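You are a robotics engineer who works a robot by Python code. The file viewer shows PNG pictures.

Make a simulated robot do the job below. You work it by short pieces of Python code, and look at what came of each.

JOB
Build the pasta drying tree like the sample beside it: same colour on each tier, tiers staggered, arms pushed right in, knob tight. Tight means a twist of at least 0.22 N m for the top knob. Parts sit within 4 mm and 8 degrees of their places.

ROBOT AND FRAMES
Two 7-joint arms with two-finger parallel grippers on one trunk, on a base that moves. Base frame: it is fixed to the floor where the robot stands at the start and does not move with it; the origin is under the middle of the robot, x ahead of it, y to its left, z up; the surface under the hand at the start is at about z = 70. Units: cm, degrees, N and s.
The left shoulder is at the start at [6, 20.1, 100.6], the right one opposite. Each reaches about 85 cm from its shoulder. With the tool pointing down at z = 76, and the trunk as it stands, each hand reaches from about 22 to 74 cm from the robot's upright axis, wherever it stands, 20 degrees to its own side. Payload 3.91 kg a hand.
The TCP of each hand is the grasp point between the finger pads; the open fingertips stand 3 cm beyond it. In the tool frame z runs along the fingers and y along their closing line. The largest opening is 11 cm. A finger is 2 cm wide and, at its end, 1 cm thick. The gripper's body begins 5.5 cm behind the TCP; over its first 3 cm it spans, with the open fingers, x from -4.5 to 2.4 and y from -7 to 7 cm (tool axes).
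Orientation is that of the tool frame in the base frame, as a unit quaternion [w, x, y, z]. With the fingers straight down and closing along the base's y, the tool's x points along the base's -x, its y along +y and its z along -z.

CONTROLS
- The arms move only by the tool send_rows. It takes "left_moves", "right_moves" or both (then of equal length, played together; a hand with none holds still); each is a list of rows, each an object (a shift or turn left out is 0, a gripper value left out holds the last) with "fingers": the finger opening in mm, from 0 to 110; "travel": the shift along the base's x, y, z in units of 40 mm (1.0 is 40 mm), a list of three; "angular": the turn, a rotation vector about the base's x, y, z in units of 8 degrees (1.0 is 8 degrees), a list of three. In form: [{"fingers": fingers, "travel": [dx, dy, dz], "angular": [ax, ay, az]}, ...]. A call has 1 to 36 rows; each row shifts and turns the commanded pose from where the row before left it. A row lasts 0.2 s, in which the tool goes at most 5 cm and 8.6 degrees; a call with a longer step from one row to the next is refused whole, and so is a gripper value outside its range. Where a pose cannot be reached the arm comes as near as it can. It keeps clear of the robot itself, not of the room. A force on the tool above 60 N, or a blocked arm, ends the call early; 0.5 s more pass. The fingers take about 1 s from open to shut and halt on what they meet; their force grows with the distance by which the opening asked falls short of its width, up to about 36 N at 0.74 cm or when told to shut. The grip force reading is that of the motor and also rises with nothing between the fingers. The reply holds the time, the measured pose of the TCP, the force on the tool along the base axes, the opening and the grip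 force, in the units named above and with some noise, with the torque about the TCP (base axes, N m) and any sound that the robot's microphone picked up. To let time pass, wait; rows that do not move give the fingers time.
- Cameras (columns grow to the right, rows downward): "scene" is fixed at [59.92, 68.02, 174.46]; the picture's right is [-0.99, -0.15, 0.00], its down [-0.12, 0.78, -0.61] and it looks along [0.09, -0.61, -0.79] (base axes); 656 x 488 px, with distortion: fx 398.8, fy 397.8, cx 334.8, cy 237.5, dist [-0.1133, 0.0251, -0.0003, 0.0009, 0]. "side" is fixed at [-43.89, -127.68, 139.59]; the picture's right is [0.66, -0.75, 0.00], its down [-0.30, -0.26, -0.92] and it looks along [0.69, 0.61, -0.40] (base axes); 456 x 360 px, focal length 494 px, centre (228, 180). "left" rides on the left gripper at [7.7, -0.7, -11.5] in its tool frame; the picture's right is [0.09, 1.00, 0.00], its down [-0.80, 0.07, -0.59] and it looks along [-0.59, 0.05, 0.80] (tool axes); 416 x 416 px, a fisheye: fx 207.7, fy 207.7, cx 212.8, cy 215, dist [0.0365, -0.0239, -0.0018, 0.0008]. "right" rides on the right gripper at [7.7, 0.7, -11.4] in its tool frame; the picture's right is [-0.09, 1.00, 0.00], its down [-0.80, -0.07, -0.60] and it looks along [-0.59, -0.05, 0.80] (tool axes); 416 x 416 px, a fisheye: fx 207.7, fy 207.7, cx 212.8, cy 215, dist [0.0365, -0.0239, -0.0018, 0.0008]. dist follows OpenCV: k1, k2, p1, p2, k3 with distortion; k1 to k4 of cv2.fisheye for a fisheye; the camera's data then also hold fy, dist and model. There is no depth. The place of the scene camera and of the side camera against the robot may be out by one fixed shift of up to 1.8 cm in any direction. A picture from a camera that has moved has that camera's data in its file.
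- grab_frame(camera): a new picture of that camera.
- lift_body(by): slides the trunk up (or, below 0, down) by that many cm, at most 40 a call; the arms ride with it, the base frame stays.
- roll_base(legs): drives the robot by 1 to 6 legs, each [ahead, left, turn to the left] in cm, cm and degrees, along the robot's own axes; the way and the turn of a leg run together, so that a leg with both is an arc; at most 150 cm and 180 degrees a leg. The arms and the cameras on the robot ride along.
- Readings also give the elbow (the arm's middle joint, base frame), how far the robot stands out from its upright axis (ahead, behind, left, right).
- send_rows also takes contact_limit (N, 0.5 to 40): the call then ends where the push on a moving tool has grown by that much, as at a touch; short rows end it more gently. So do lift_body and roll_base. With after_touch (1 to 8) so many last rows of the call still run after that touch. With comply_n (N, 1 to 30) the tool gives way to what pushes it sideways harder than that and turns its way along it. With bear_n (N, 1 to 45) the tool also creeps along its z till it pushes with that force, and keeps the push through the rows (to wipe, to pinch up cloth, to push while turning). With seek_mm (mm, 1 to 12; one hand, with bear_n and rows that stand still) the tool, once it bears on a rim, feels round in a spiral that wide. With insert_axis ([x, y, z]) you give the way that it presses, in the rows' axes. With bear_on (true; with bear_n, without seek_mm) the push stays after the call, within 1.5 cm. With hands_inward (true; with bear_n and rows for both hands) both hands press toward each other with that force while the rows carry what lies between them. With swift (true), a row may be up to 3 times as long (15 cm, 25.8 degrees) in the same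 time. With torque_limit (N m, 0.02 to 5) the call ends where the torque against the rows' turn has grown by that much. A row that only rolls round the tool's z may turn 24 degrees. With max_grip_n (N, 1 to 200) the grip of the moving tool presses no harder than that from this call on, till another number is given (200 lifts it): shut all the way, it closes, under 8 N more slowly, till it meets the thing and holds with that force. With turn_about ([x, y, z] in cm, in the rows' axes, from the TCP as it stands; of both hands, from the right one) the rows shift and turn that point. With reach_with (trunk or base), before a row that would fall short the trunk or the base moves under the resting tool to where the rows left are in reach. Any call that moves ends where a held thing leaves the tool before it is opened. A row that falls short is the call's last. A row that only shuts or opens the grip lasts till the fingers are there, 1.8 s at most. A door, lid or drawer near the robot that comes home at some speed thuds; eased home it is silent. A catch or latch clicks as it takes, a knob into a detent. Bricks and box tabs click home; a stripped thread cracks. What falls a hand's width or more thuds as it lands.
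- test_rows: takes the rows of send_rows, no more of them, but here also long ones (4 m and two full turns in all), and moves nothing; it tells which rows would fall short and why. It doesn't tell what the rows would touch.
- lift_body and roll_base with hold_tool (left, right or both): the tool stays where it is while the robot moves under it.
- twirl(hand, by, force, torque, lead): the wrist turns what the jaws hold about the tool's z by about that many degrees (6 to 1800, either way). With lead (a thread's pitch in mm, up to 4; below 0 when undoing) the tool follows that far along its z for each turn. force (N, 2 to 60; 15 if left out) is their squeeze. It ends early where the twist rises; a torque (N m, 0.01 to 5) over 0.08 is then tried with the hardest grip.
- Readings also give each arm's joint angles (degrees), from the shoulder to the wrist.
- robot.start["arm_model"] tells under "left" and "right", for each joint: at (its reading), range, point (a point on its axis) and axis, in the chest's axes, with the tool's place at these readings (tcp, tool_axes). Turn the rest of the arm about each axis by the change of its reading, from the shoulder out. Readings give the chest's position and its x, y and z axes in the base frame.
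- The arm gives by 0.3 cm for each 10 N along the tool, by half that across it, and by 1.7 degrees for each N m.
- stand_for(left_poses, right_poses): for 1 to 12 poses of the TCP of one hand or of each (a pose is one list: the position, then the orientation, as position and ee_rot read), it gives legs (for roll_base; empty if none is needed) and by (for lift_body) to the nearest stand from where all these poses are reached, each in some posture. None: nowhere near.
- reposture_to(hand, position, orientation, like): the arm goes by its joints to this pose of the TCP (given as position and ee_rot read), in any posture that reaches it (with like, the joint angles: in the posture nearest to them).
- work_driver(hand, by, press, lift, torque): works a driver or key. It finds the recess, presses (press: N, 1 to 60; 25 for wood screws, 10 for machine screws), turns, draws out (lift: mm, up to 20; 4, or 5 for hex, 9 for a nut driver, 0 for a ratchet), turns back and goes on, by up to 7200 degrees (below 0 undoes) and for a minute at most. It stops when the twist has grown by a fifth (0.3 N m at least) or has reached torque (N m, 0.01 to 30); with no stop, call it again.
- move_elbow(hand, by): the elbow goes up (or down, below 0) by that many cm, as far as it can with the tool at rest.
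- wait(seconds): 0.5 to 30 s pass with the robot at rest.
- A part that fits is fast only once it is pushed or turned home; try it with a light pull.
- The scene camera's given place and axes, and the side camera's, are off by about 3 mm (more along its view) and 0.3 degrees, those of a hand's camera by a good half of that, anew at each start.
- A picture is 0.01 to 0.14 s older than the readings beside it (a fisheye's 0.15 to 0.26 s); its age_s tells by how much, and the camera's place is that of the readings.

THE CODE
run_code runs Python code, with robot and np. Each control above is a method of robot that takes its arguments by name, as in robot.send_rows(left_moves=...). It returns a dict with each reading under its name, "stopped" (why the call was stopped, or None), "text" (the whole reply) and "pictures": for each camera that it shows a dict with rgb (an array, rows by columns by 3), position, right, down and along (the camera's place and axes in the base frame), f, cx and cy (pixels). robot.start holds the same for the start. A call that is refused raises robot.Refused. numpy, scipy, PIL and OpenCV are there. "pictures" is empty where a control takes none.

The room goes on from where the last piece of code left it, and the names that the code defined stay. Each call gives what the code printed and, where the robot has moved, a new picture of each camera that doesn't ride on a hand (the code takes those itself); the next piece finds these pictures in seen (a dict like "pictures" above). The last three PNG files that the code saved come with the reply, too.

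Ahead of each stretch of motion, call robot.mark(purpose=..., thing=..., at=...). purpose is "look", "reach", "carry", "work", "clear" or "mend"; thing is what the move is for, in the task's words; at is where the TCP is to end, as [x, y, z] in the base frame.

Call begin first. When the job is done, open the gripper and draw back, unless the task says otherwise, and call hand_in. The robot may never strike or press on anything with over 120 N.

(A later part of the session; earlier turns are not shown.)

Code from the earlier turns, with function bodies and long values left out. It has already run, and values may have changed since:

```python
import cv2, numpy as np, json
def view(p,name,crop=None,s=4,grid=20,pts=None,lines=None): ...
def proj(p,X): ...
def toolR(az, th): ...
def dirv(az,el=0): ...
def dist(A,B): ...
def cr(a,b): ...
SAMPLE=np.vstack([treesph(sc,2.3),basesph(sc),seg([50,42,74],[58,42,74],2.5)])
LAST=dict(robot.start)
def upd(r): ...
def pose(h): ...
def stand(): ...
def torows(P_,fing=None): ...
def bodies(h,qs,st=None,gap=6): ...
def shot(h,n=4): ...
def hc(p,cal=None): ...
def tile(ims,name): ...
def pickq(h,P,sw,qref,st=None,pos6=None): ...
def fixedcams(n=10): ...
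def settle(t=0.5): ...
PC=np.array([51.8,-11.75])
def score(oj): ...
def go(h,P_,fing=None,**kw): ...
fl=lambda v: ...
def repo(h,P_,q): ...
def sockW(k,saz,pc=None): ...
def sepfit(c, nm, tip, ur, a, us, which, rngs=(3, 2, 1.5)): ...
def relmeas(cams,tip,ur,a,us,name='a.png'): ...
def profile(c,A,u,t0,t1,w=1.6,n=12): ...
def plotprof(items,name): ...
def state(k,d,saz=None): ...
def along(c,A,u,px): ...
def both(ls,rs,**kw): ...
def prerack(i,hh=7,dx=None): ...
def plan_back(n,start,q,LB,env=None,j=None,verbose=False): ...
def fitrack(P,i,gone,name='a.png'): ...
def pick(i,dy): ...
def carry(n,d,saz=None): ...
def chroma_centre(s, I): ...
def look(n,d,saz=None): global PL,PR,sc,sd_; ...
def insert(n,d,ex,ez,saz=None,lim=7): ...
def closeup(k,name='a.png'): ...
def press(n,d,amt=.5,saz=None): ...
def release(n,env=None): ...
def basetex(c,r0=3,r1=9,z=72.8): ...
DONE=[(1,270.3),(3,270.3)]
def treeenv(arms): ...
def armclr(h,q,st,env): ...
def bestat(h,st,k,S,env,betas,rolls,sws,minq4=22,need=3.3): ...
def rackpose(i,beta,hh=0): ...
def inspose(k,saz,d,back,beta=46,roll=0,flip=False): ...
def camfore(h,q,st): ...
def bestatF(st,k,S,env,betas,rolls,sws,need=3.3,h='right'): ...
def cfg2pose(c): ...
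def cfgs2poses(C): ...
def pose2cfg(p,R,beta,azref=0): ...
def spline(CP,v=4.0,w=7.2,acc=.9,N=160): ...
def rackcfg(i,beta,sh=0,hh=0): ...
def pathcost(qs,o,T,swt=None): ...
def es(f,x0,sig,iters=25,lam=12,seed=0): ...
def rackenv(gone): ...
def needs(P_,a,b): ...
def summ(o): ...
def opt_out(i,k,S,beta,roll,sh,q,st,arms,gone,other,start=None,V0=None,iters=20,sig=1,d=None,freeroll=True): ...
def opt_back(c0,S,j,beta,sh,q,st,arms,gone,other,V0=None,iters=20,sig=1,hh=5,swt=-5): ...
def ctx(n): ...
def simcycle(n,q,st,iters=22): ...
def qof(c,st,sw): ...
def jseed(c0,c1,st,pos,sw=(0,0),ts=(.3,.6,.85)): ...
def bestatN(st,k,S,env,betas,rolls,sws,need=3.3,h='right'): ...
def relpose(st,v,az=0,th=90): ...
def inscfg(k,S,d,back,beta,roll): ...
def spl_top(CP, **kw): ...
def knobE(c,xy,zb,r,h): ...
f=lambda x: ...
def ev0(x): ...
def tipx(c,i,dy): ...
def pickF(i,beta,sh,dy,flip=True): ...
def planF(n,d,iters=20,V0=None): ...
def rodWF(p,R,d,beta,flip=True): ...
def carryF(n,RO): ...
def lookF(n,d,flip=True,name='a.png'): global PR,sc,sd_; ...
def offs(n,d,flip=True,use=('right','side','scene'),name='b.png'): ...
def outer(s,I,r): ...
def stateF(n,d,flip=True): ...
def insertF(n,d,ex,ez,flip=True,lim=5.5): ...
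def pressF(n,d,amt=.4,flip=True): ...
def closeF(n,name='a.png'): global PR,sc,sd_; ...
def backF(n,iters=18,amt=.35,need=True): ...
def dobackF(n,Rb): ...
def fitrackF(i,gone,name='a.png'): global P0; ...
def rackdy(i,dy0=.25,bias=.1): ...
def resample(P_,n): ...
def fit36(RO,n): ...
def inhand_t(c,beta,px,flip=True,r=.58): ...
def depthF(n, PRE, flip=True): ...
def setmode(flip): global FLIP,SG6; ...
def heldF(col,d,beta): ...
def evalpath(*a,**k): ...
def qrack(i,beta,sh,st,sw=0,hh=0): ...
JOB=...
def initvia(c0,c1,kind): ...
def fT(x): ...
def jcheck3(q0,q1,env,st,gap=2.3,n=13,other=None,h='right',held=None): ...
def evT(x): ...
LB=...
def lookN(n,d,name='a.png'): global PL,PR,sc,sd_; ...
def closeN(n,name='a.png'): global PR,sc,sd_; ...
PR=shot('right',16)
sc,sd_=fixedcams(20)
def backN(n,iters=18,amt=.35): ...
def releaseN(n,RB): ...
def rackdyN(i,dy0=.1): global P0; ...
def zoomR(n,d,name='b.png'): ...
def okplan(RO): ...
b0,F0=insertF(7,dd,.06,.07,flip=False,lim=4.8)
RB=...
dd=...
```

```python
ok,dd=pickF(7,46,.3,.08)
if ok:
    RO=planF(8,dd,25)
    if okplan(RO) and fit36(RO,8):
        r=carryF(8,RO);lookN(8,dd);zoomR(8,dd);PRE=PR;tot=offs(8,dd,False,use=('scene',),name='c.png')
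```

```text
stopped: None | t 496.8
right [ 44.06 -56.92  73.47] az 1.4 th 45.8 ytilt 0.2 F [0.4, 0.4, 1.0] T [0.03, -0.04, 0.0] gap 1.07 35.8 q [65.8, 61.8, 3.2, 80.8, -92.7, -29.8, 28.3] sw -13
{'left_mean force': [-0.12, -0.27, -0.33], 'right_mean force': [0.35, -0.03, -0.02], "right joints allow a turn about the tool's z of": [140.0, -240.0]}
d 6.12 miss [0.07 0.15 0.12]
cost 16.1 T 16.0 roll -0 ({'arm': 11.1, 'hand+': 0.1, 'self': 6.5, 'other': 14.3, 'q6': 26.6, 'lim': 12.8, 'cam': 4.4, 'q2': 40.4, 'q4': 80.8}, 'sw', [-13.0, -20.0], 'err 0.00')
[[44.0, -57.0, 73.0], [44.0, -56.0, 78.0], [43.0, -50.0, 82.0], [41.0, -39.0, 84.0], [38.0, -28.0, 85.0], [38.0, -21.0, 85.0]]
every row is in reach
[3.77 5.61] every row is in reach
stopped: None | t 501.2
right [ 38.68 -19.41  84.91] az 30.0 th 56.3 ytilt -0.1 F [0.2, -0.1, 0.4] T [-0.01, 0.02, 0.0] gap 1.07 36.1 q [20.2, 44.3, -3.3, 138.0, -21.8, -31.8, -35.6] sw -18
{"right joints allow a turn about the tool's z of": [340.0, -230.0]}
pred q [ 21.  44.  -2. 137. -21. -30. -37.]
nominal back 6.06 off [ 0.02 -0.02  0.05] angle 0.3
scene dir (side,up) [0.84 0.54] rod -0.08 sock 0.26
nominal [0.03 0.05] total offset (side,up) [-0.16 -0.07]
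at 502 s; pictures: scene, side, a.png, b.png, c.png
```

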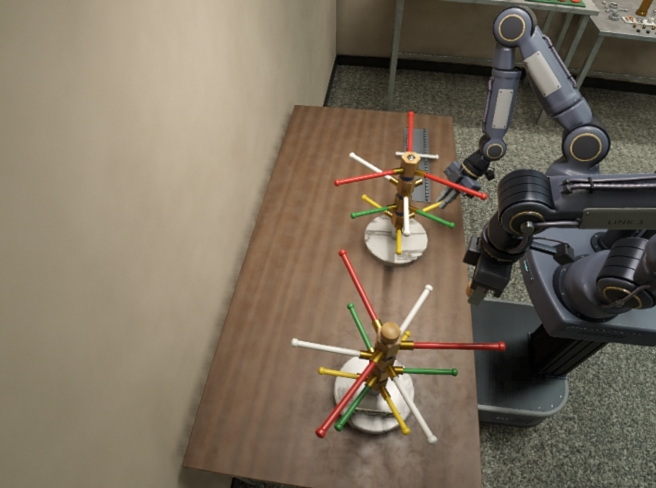

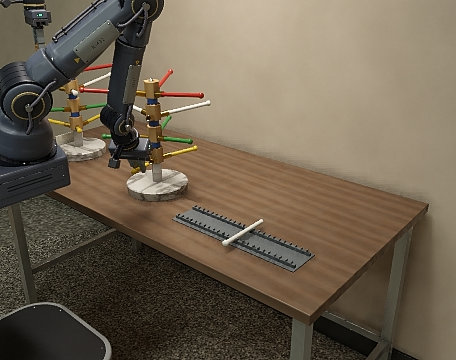

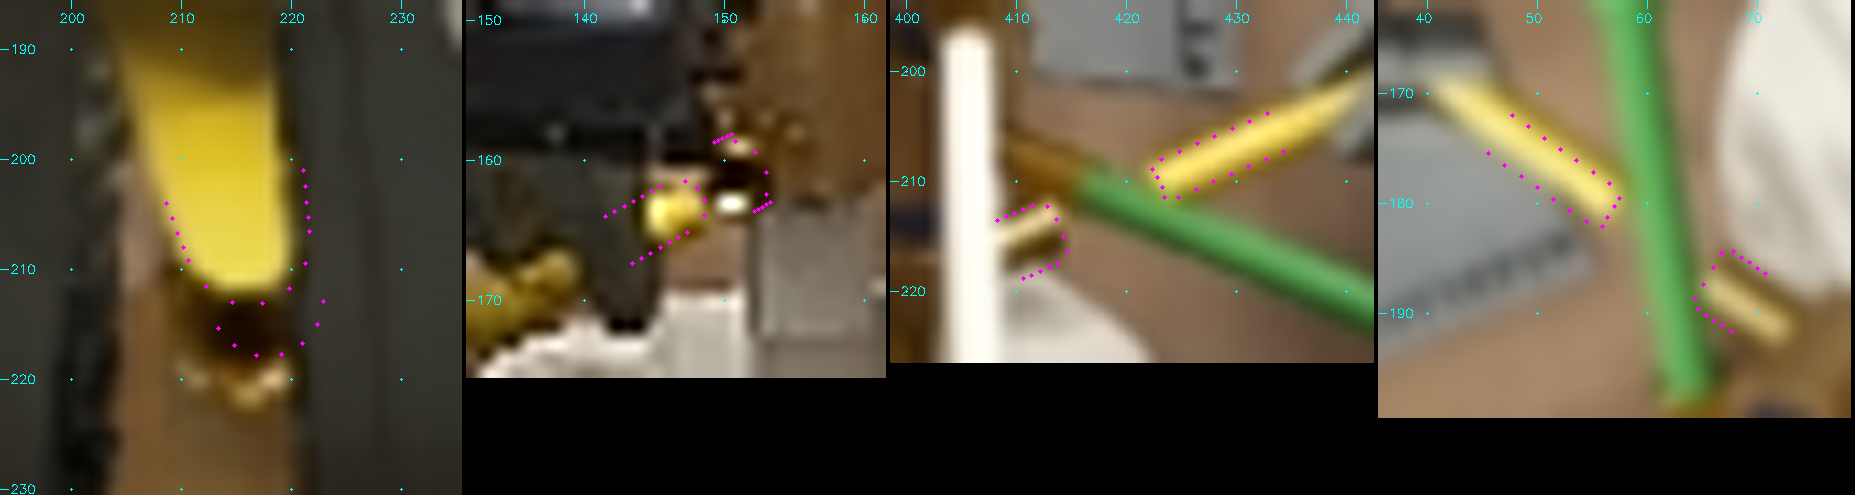

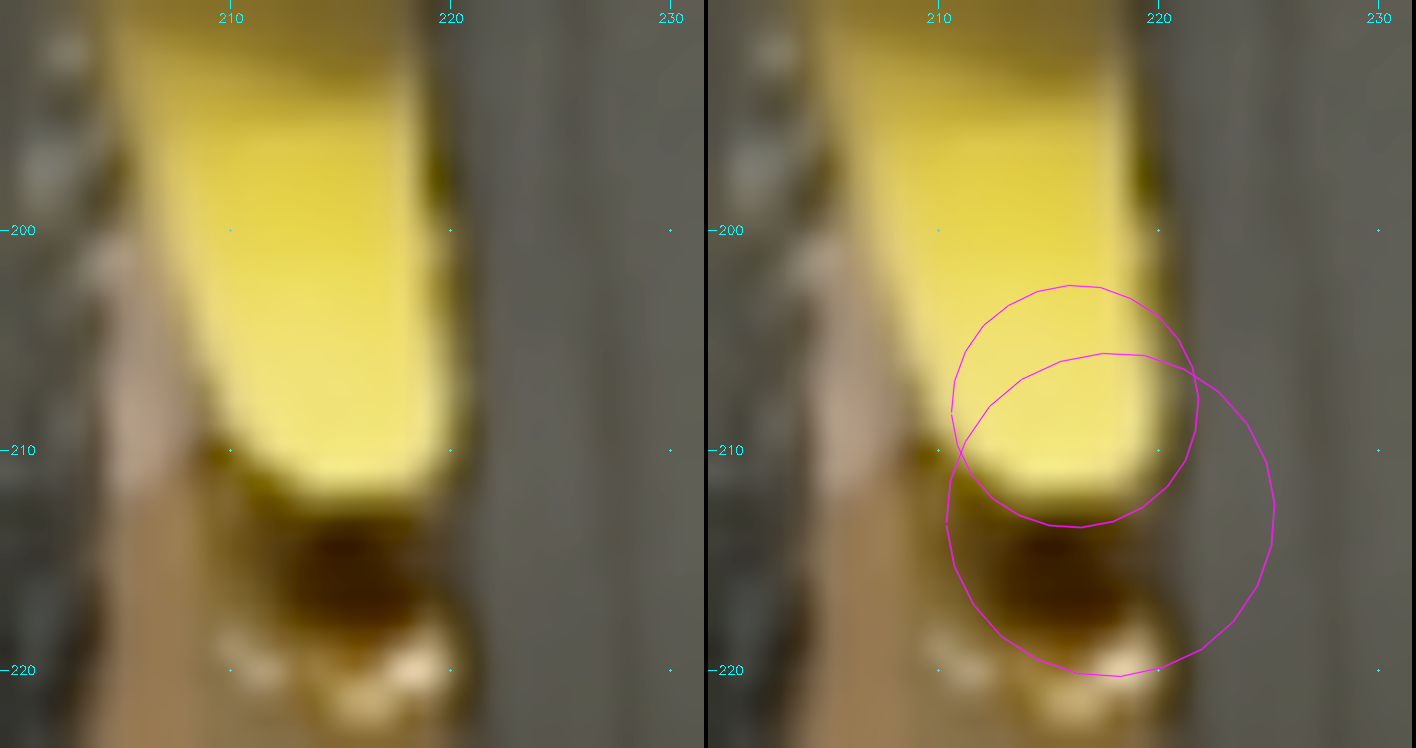

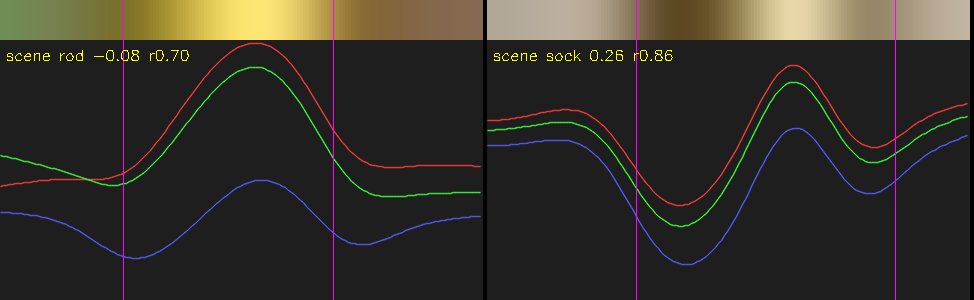

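```python
b0,F0=insertF(8,dd,.12,.15,flip=False,lim=6.5)
if b0<.7: print(pressF(8,dd,.35,False))
closeN(8)
if b0<.7: RB=backN(8,28)
```

```text
stopped: stopped in row 18 (right hand): the force on the tool changed by as much as was asked; the commanded pose now lies on the row's line, as far along as the tool got | t 505.9
right [ 43.64 -16.72  84.14] az 30.1 th 56.2 ytilt 0.2 F [-0.4, -0.9, 1.1] T [0.05, -0.08, 0.06] gap 1.07 36.6 q [13.1, 48.2, -1.7, 129.5, -15.5, -26.8, -33.6] sw -20
{"right joints allow a turn about the tool's z of": [340.0, -240.0], 'stopped in row 18 (right hand)': "the force on the tool changed by as much as was asked; the commanded pose now lies on the row's line, as far along as the tool got"}
back 0.37 side 0.19 up 0.32 | F along 1.0 side 0.6 up 0.9
stopped: None | t 506.7
right [ 43.65 -16.71  84.13] az 30.2 th 56.1 ytilt 0.4 F [-4.7, -3.0, 5.2] T [0.09, -0.17, 0.02] gap 1.07 35.8 q [13.2, 48.3, -1.6, 129.3, -15.6, -26.7, -33.5] sw -20
{'left_mean force': [0.14, -0.07, 0.15], 'right_mean force': [-5.59, -3.09, 5.41], "right joints allow a turn about the tool's z of": [340.0, -240.0]}
back 0.35 side 0.17 up 0.33 | F along 6.4 side 0.2 up 4.1
(np.float64(0.35441641507553034), np.float64(6.418709274907043))
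cost 19.7 T 17.1 ({'arm': 11.4, 'hand+': -0.3, 'self': 9.5, 'other': 14.4, 'q6': 22.7, 'lim': 14.6, 'cam': 4.2, 'q2': 31.0, 'q4': 92.8}, 'sw', [-20.0, -12.0], 'err 0.00')
[[44.0, -17.0, 84.0], [42.0, -18.0, 88.0], [43.0, -23.0, 91.0], [43.0, -34.0, 90.0], [42.0, -44.0, 85.0], [43.0, -52.0, 81.0], [44.0, -54.0, 78.0]]
every row is in reach
at 507 s; pictures: scene, side, a.png
```

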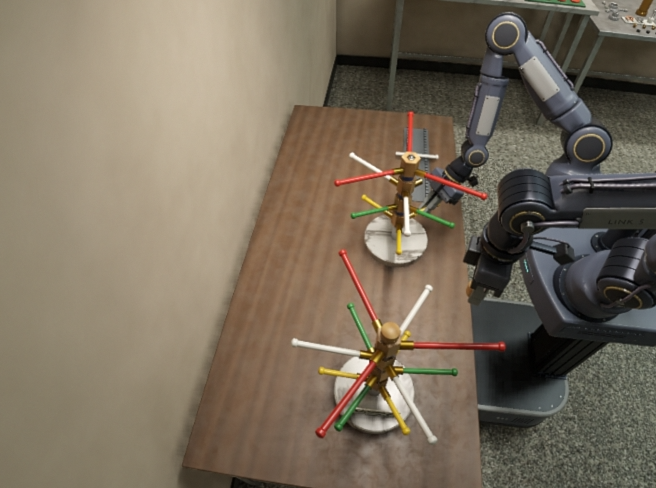

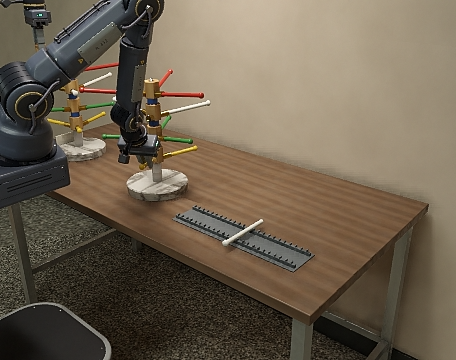

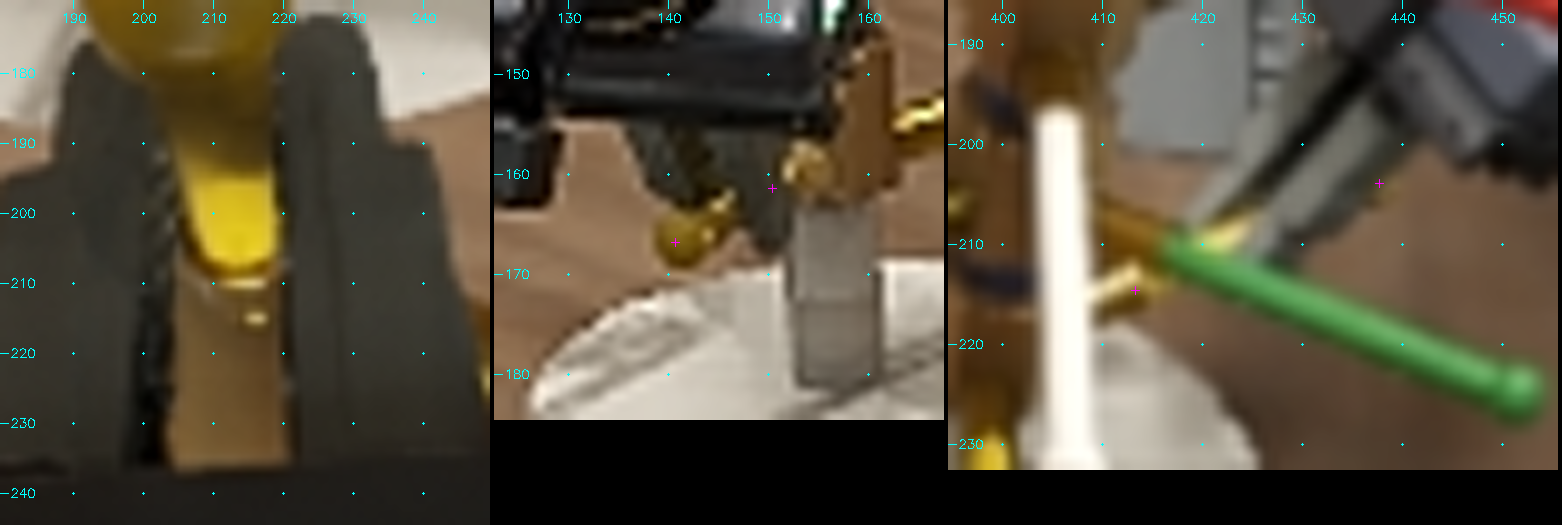

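```python
if RB['ok'] and releaseN(8,RB):
    dy=rackdyN(6)
    if abs(dy-.13)<.2:
        ok,dd=pickF(6,46,.3,dy)
        if ok:
            RO=planF(9,dd,25);print(RO['qs'][::3].round().astype(int).tolist())
```

```text
stopped: None | t 507.9
right [ 43.69 -16.62  84.  ] az 30.3 th 56.4 ytilt 0.4 F [0.0, -0.2, -0.1] T [-0.01, -0.01, 0.0] gap 2.27 0.0 q [13.2, 48.3, -1.6, 129.3, -15.6, -26.4, -33.5] sw -20
{'left_mean force': [0.27, -0.04, -0.25], 'right_mean force': [-0.79, -0.26, 0.52], "right joints allow a turn about the tool's z of": [340.0, -240.0]}
cost 20.3 T 17.1 ({'arm': 11.3, 'hand+': -0.4, 'self': 9.4, 'other': 14.3, 'q6': 22.7, 'lim': 14.4, 'cam': 4.3, 'q2': 31.0, 'q4': 92.7}, 'sw', [-20.0, -12.0], 'err 0.00')
[[44.0, -17.0, 84.0], [42.0, -18.0, 88.0], [43.0, -23.0, 91.0], [43.0, -34.0, 90.0], [42.0, -44.0, 85.0], [43.0, -52.0, 81.0], [44.0, -54.0, 78.0]]
every row is in reach
stopped: None | t 512.2
right [ 44.16 -53.73  78.25] az 0.8 th 46.0 ytilt -0.2 F [0.0, 0.4, 0.6] T [0.02, -0.04, -0.05] gap 2.27 0.0 q [60.6, 53.0, -0.2, 92.9, -81.2, -29.8, 20.7] sw -10
{"right joints allow a turn about the tool's z of": [150.0, -200.0]}
pred [ 62.  53.   2.  93. -84. -29.  22.] [ 43.93 -53.78  78.35]
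rack dy (camera) 0.12 r 0.68
stopped: None | t 515.1
right [ 43.95 -53.47  73.22] az 1.2 th 46.1 ytilt -0.4 F [0.0, -1.5, 0.5] T [-0.04, -0.02, 0.0] gap 1.06 35.9 q [62.3, 60.3, 0.6, 88.1, -79.2, -30.4, 16.1] sw -11
{'left_mean force': [0.0, -0.08, -0.32], 'right_mean force': [0.39, -0.47, 0.07], "right joints allow a turn about the tool's z of": [150.0, -240.0]}
d 8.56 miss [ 0.02  0.14 -0.13]
cost 16.7 T 16.0 roll -37 ({'arm': 10.7, 'hand+': 0.0, 'self': 10.9, 'other': 14.3, 'q6': 28.2, 'lim': 22.2, 'cam': 4.4, 'q2': 13.9, 'q4': 88.1}, 'sw', [-11.0, -18.0], 'err 0.00')
[[44.0, -53.0, 73.0], [44.0, -53.0, 78.0], [42.0, -47.0, 87.0], [39.0, -37.0, 92.0], [36.0, -27.0, 97.0], [37.0, -22.0, 99.0]]
every row is in reach
[[62, 60, 1, 88, -79, -30, 16], [61, 53, 0, 94, -83, -29, 21], [50, 36, -7, 105, -112, -31, 51], [47, 27, -8, 117, -120, -43, 59], [36, 16, -9, 127, -132, -47, 82], [27, 15, -6, 129, -134, -45, 96], [21, 23, -2, 124, -130, -39, 100]]
at 515 s; pictures: scene, side, a.png
```

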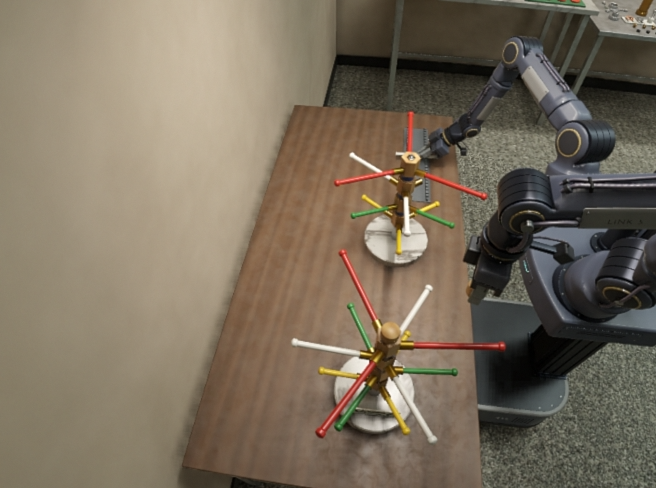

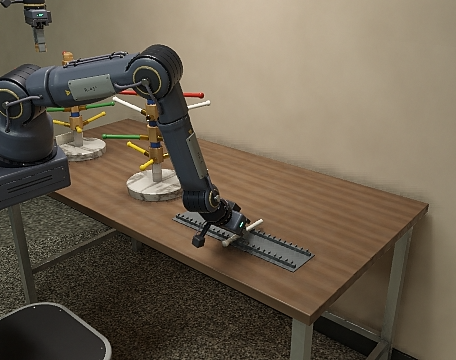

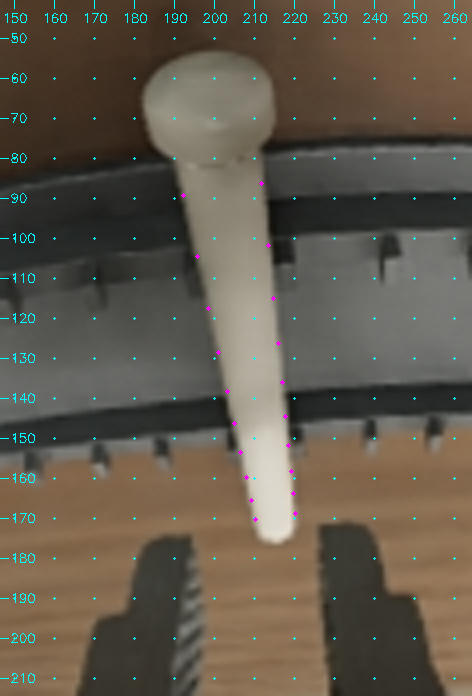

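```python
if okplan(RO) and fit36(RO,9):
    r=carryF(9,RO);lookN(9,dd);zoomR(9,dd);PRE=PR;tot=offs(9,dd,False,use=('scene',),name='c.png')
    p,R=pose('right');a,us,m=sockW(2,210.3);side=dirv(300.3);up=cr(us,side);up*=np.sign(up[2]);c=hc(PR)
    print('tool y in (side,up)',R[:,1]@side,R[:,1]@up,' image down in (side,up)',np.array(c['down'])@side,np.array(c['down'])@up)
```

```text
[3.99 6.26] every row is in reach
stopped: None | t 519.4
right [ 37.09 -21.59  99.12] az 23.0 th 58.6 ytilt 36.9 F [0.1, 0.3, -0.1] T [0.01, 0.01, 0.03] gap 1.06 36.3 q [25.2, 16.7, -8.3, 128.7, -131.9, -44.8, 93.5] sw -14
{"right joints allow a turn about the tool's z of": [80.0, -290.0]}
pred q [  27.   16.   -5.  129. -133.  -44.   96.]
nominal back 6.09 off [ 0.1  -0.12  0.14] angle 0.5
scene dir (side,up) [0.8 0.6] rod 0.26 sock 0.13
nominal [0.15 0.14] total offset (side,up) [0.22 0.19]
tool y in (side,up) -0.7929433828514997 0.6092356325610024  image down in (side,up) 0.6541027194386683 0.7390217549040621
at 520 s; pictures: scene, side, a.png, b.png, c.png
```

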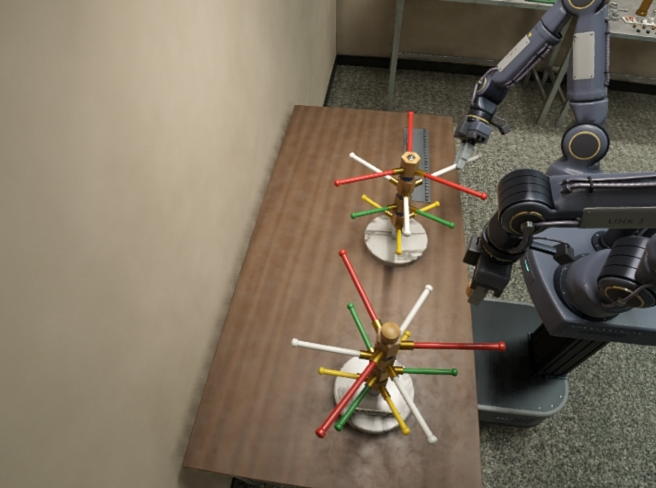

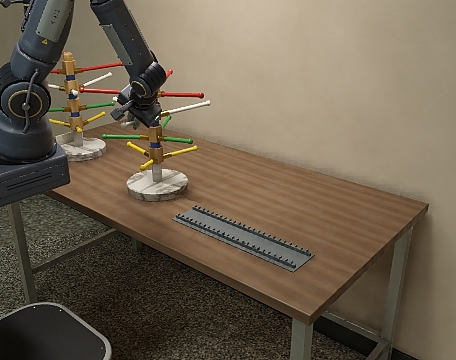

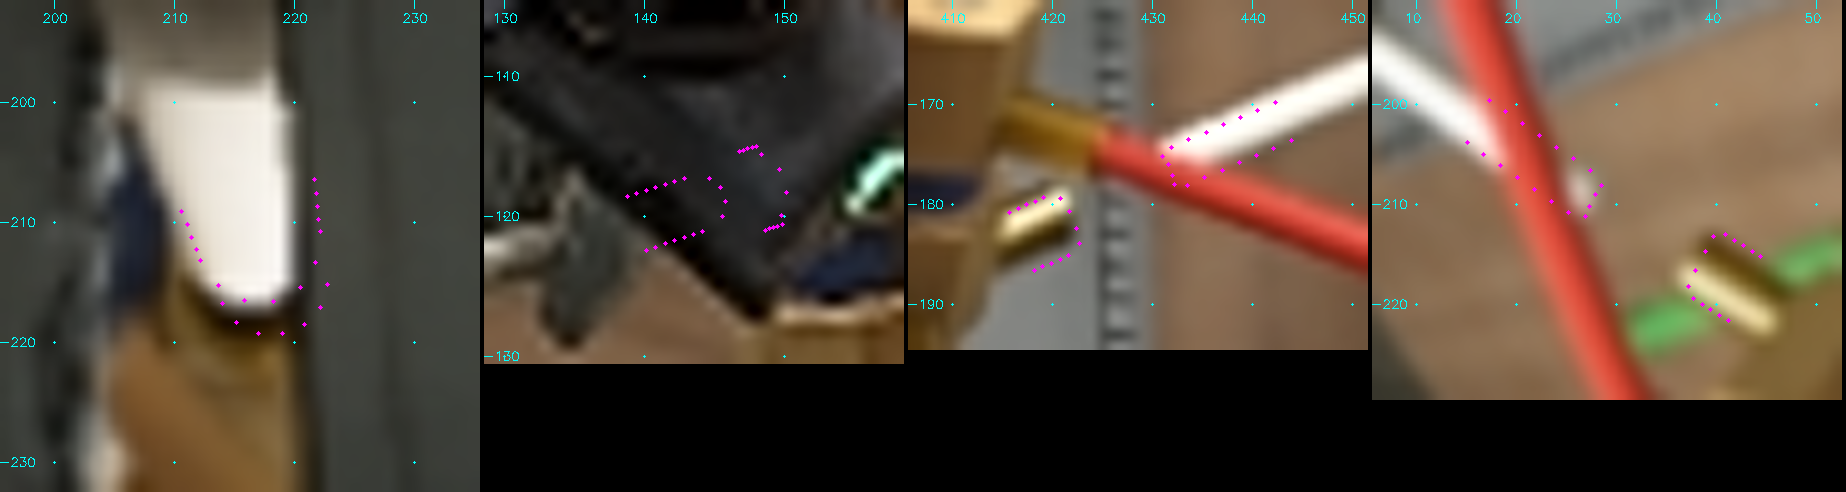

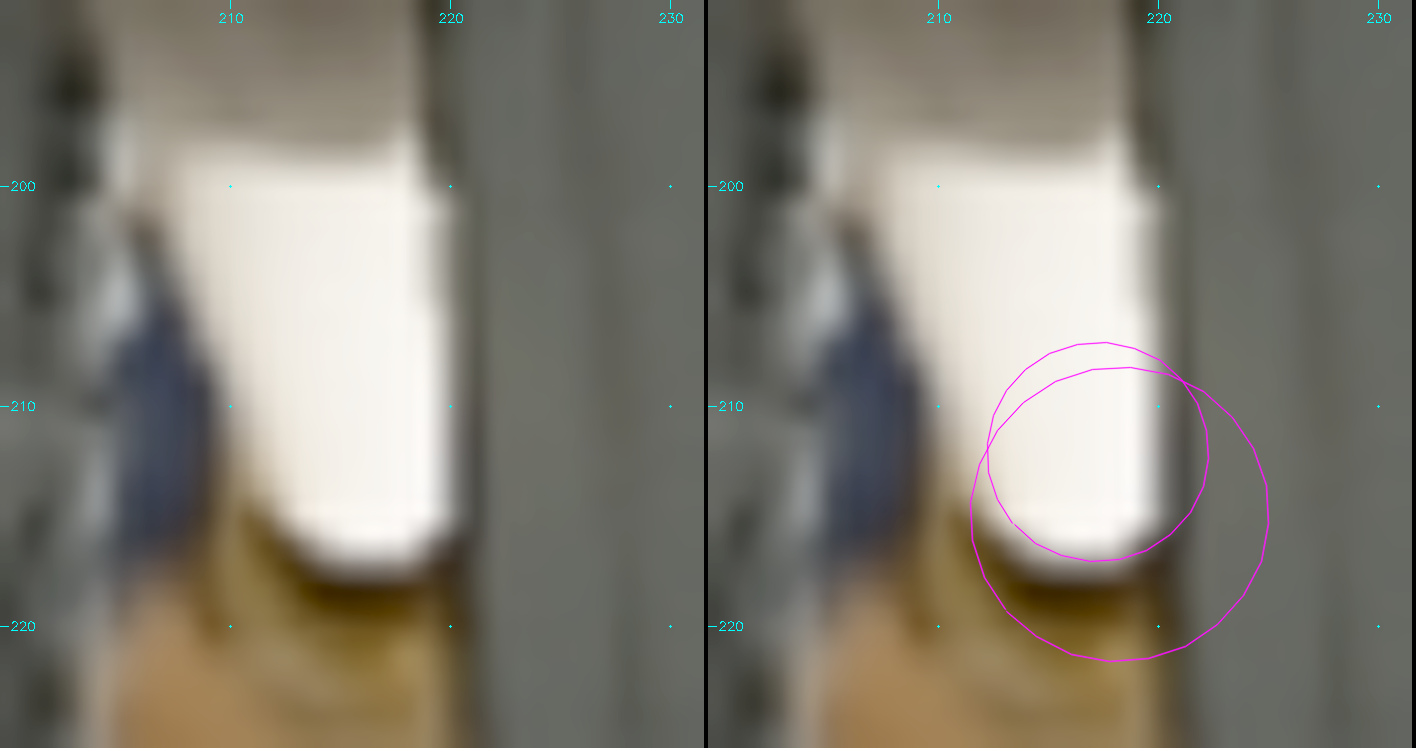

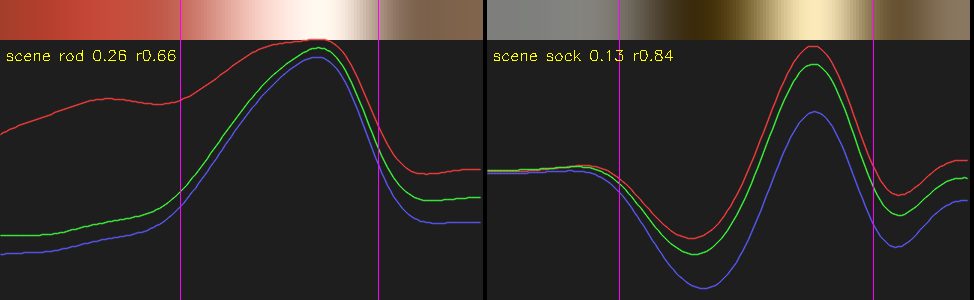

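```python
dd+=.05
b0,F0=insertF(9,dd,-.02,-.11,flip=False,lim=6)
if b0<.7: print(pressF(9,dd,.35,False))
closeN(9)
```

```text
stopped: stopped in row 19 (right hand): the force on the tool changed by as much as was asked; the commanded pose now lies on the row's line, as far along as the tool got | t 524.2
right [ 41.87 -18.61  98.01] az 22.8 th 58.9 ytilt 36.9 F [-0.1, -0.8, 0.7] T [0.01, -0.01, 0.03] gap 1.06 35.8 q [21.0, 23.8, -3.3, 123.2, -128.3, -39.3, 97.9] sw -17
{"right joints allow a turn about the tool's z of": [80.0, -300.0], 'stopped in row 19 (right hand)': "the force on the tool changed by as much as was asked; the commanded pose now lies on the row's line, as far along as the tool got"}
back 0.31 side -0.00 up 0.03 | F along 0.6 side 0.6 up 0.6
stopped: None | t 525.1
right [ 41.88 -18.6   98.  ] az 23.0 th 58.9 ytilt 36.8 F [-8.5, -4.9, 2.1] T [0.01, 0.04, 0.07] gap 1.06 36.4 q [20.7, 24.0, -3.3, 123.0, -128.4, -39.3, 98.2] sw -17
{'left_mean force': [0.25, 0.22, -0.2], 'right_mean force': [-7.12, -4.78, 2.35], "right joints allow a turn about the tool's z of": [80.0, -300.0]}
back 0.29 side -0.02 up 0.03 | F along 10.0 side -0.1 up 0.3
(np.float64(0.29427865422638283), np.float64(10.028956661066912))
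at 525 s; pictures: scene, side, a.png
```

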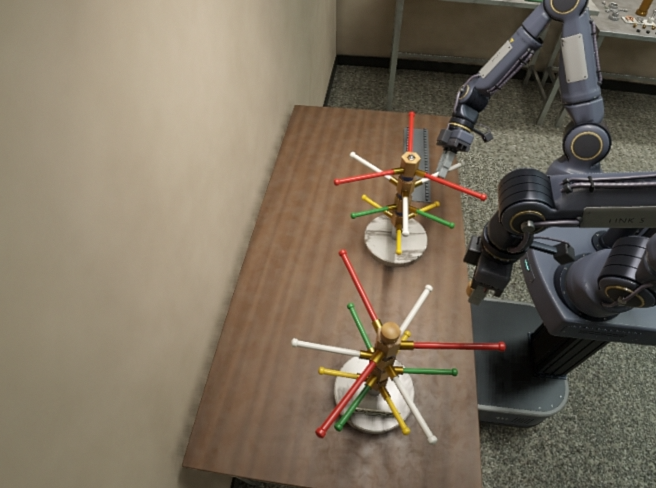

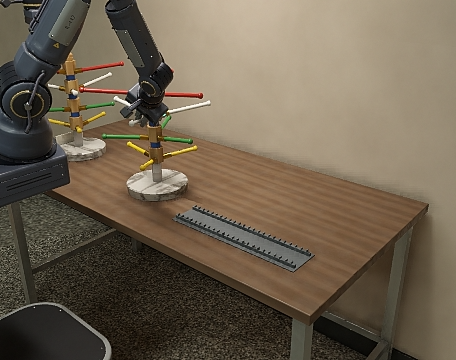

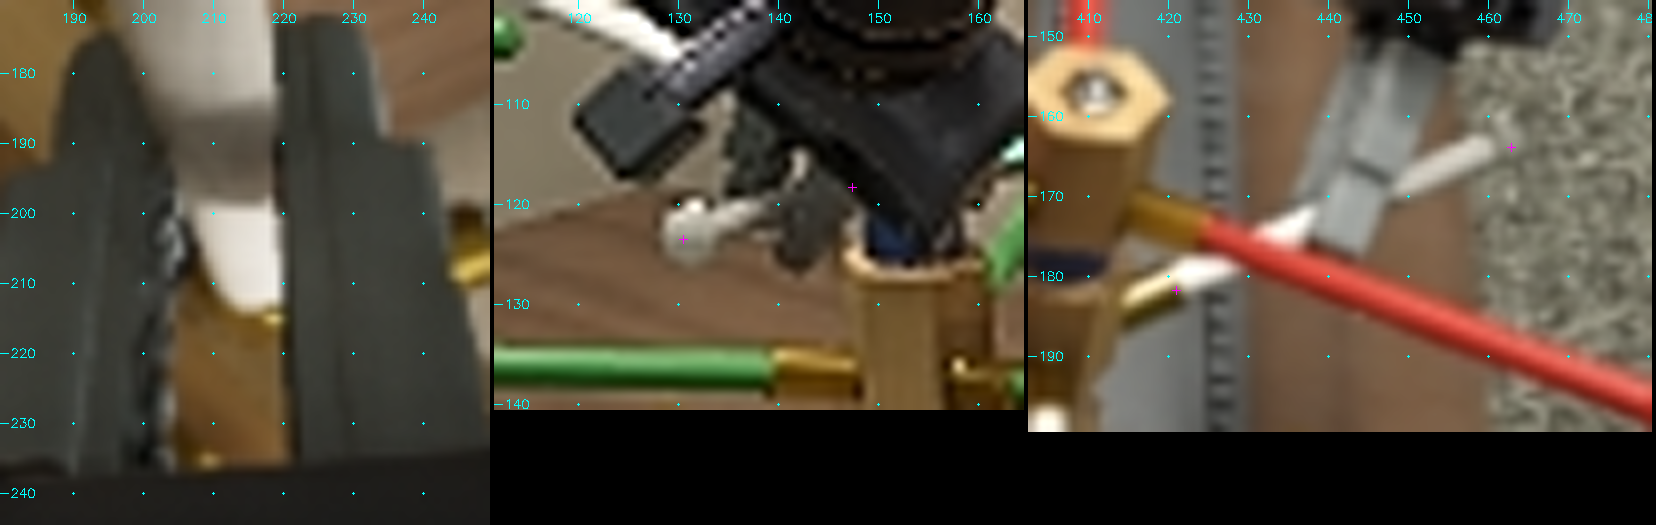

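```python
ALL=DONE+[(j[1],j[2]) for j in JOB];envA=np.vstack([treeenv(ALL),SAMPLE]);st=stand();c0=pose2cfg(*pose('right'),46,30);z=np.r_[pose('right')[1][:,2],0,0,0,0];print(c0.round())
def sight(Bd,cam,tgt):
    L=np.linspace(0,1,120)[:,None]*(np.array(tgt)-cam['position'])+cam['position'];return dist(np.c_[L,np.zeros(120)],Bd)
RET={}
for W in([38,-36,100,25,5,-25,46],[38,-42,96,15,5,-15,46],[40,-48,90,10,0,-10,46],[34,-36,92,20,5,-15,46]):
    W=np.array(W,float);P_,T=spline([c0,c0-2*z,c0-5.5*z,(c0-5.5*z+W)/2,W]);qs,o=evalpath(P_,LAST['right_joint angles'],st,envA,None,2.3,LB,needs(P_,(-.3,.55),(5,0)))
    Bd=bodies('right',[qs[-1]],st,2.3)[0];RET[tuple(W[:3])]=P_;print(W[:3],round(T),summ(o),'to tree %.1f'%dist(Bd,envA),'sight top %.1f mid %.1f'%(sight(Bd,sd_,[*PC,107]),sight(Bd,sd_,[*PC,90])))
for az,sw in((-30,10),(-30,0),(0,10)):
    Pt=(np.r_[PC,114.3],toolR(az,90));q1=pickq('left',Pt,sw,np.array([-50,30,-18,80,-10,75,0]));o=jcheck3(LAST['left_joint angles'],q1,envA,st,3.3,15,Bd,'left');print(az,sw,q1.round(),o[:,:5].min(0).round(1),o[:,7].round(1))
```

```text
[ 42. -17.  97.  31.  10. -38.  46.]
[ 38. -36. 100.] 9 ({'arm': 10.6, 'hand+': -1.2, 'self': 14.3, 'other': 14.3, 'q6': 39.3, 'lim': 26.1, 'cam': 4.4, 'q2': 13.6, 'q4': 114.3}, 'sw', [-17.0, -8.0], 'err 0.00') to tree 12.2 sight top -0.7 mid -1.2
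[ 38. -42.  96.] 11 ({'arm': 10.6, 'hand+': -1.3, 'self': 14.3, 'other': 14.3, 'q6': 39.3, 'lim': 28.6, 'cam': 4.4, 'q2': 14.9, 'q4': 114.9}, 'sw', [-17.0, -5.0], 'err 0.00') to tree 16.7 sight top -2.9 mid 0.0
[ 40. -48.  90.] 13 ({'arm': 10.6, 'hand+': -1.3, 'self': 14.4, 'other': 14.3, 'q6': 39.3, 'lim': 29.0, 'cam': 4.4, 'q2': 17.8, 'q4': 107.1}, 'sw', [-17.0, -3.0], 'err 0.00') to tree 19.1 sight top -2.9 mid -0.1
[ 34. -36.  92.] 10 ({'arm': 10.6, 'hand+': -2.7, 'self': 14.2, 'other': 14.3, 'q6': 39.3, 'lim': 25.0, 'cam': 4.4, 'q2': 15.8, 'q4': 122.9}, 'sw', [-17.0, -5.0], 'err 0.00') to tree 12.7 sight top -0.3 mid -3.4
-30 10 [-44.  57.  -7.  49.  -9.  88.  11.] [20.4  3.1 41.3 19.9 14.3] [115.  115.8 116.5 117.1 117.6 117.9 118.1 118.1 117.9 117.7 117.3 116.7 116.  115.2 114.3]
-30 0 [-49.  58. -19.  49.   0.  87.   7.] [20.4  3.1 41.3 19.9 14.3] [115.  115.7 116.4 116.9 117.3 117.7 117.8 117.9 117.8 117.5 117.2 116.6 116.  115.2 114.3]
0 10 [-44.  57.  -7.  49.  -9.  88.  41.] [20.4  3.1 41.3 19.9 14.3] [115.  115.8 116.5 117.1 117.6 117.9 118.1 118.1 117.9 117.7 117.3 116.7 116.  115.2 114.3]
at 525 s; pictures: none, as the robot has not moved
```

```python
def evR(x):
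    P_,T=spline([c0,c0-2*z,c0-5.5*z,np.r_[x[:6],46],np.r_[x[6:],46]]);nd=needs(P_,(-.3,.55),(5,0));qs,o=evalpath(P_,LAST['right_joint angles'],st,envA,None,2.3,LB,nd);return P_,T,qs,o,nd
def fR(x):
    P_,T,qs,o,nd=evR(x);Bd=bodies('right',[qs[-1]],st,2.3)[0];return pathcost(qs,o,T)+1.5*max(12-dist(Bd,envA),0)+.8*max(1.5-sight(Bd,sd_,[*PC,107]),0)
x,c=es(fR,[38,-27,105,28,8,-33,36,-36,104,25,5,-28],[2,2,2,5,4,5]*2,25);P_,T,qs,o,nd=evR(x);Bd=bodies('right',[qs[-1]],st,2.3)[0]
print(x.round(),T,summ(o),(o[:,1]+nd).round(1),dist(Bd,envA),sight(Bd,sd_,[*PC,107]));t=robot.test_rows(right_moves=torows(P_))['text'];print(t)
if t.startswith('every') and o[:,1].min()>-.6 and o[:,0].min()>5:
    robot.mark(purpose='clear',thing='white arm',at=fl(P_[-1][0]))
    r=upd(robot.send_rows(right_moves=[{'fingers':23}]));r=go('right',P_);settle();sc,sd_=fixedcams(10)
    tile([view(sc,None,(325,100,500,275),5,20),view(sd_,None,(70,55,225,210),6,20)],'a.png')
```

```text
[ 44. -23. 103.  35.  13. -47.  39. -36. 101.  30.   6. -34.] 11.083713163340768 ({'arm': 10.6, 'hand+': -0.3, 'self': 14.4, 'other': 14.3, 'q6': 39.3, 'lim': 21.8, 'cam': 4.4, 'q2': 18.2, 'q4': 106.2}, 'sw', [-17.0, -8.0], 'err 0.00') [ 0.3  0.3  0.5  1.7  3.4  4.5  5.   6.7  8.1  9.6 10.8 11.7 12.1] 12.06590816503359 1.900176124451987
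every row is in reach
stopped: None | t 530.1
right [ 38.71 -36.65 102.01] az 25.8 th 53.9 ytilt 33.5 F [1.3, -0.6, 0.0] T [-0.03, 0.03, 0.01] gap 2.27 0.2 q [35.6, 18.9, -16.9, 106.3, -140.9, -67.7, 90.3] sw -7
{"right joints allow a turn about the tool's z of": [90.0, -280.0]}
at 531 s; pictures: scene, side, a.png
```

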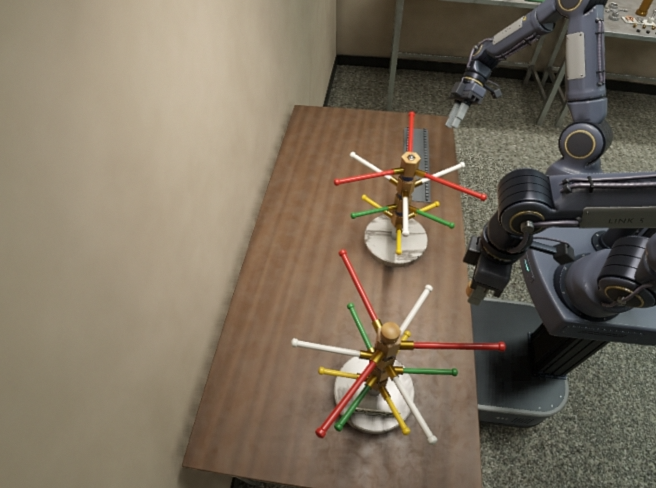

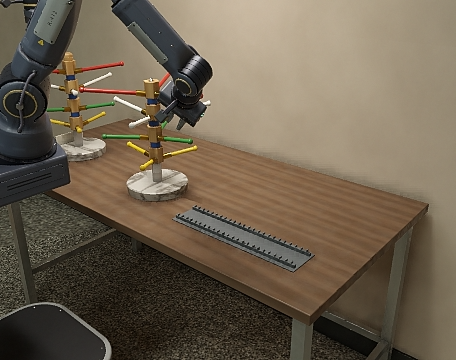

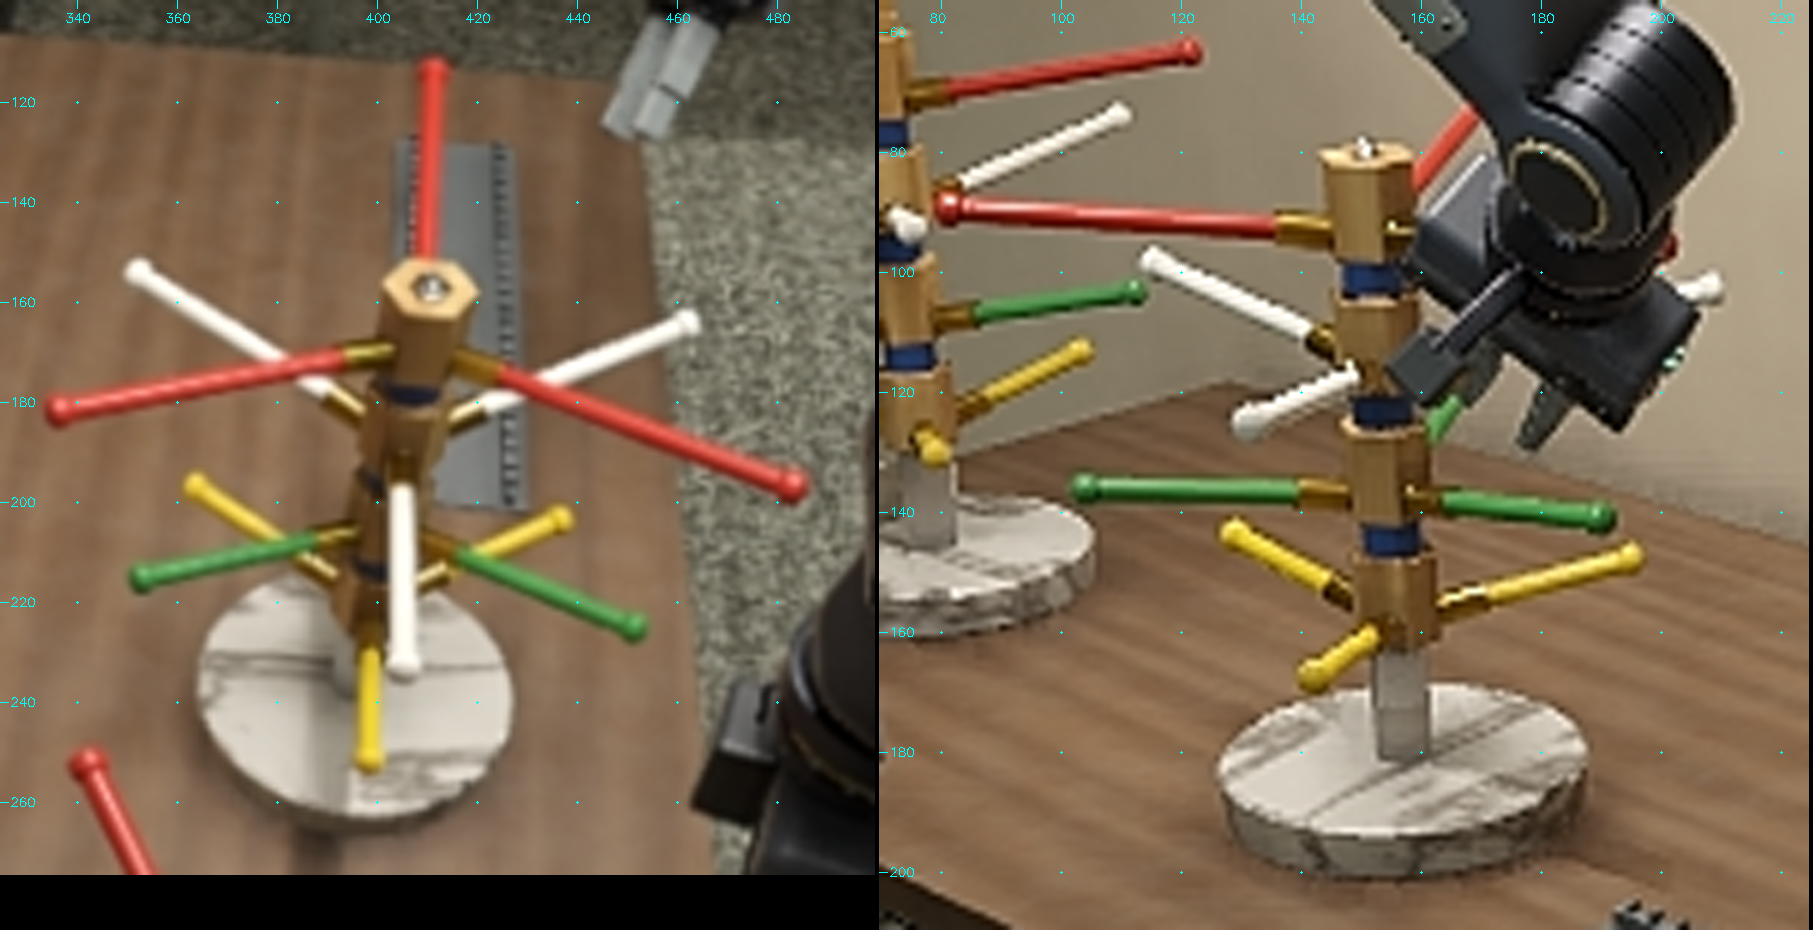

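```python
st=stand();Pt=(np.r_[PC+[-.05,0],116.3],toolR(-30,90));q1=pickq('left',Pt,5,np.array([-50,30,-18,80,-10,75,0]));Bd=bodies('right',[LAST['right_joint angles']],st,2.3)[0]
o=jcheck3(LAST['left_joint angles'],q1,envA,st,3.3,15,Bd,'left');print(q1.round(),o[:,:5].min(0).round(1),camfore('left',q1,st))
if o[:,:5].min()>4:
    robot.mark(purpose='carry',thing='knob',at=[*fl(PC),110.0])
    repo('left',Pt,q1);settle();PL=shot('left',10);sc,sd_=fixedcams(10);c=hc(PL);uv=proj(c,[[*PC,106]])[0]
    tile([view(PL,None,(170,110,260,230),8,10,pts=proj(c,[[*PC,105.9],[*PC,107]])),view(sd_,None,(130,25,175,100),12,10)],'a.png')
```

```text
[-47.  57. -13.  45.  -5.  91.   9.] [20.4  4.9 41.9 19.9 14.3] 0.3271450084337735
stopped: None | t 533.8
left [ 51.69 -11.71 116.48] az -29.8 th 89.8 ytilt 0.1 F [-0.3, -0.7, 0.3] T [0.01, -0.03, 0.0] gap 3.24 35.4 q [-46.4, 56.2, -11.3, 46.4, -6.2, 90.5, 9.7] sw 7
at 534 s; pictures: scene, side, a.png
```

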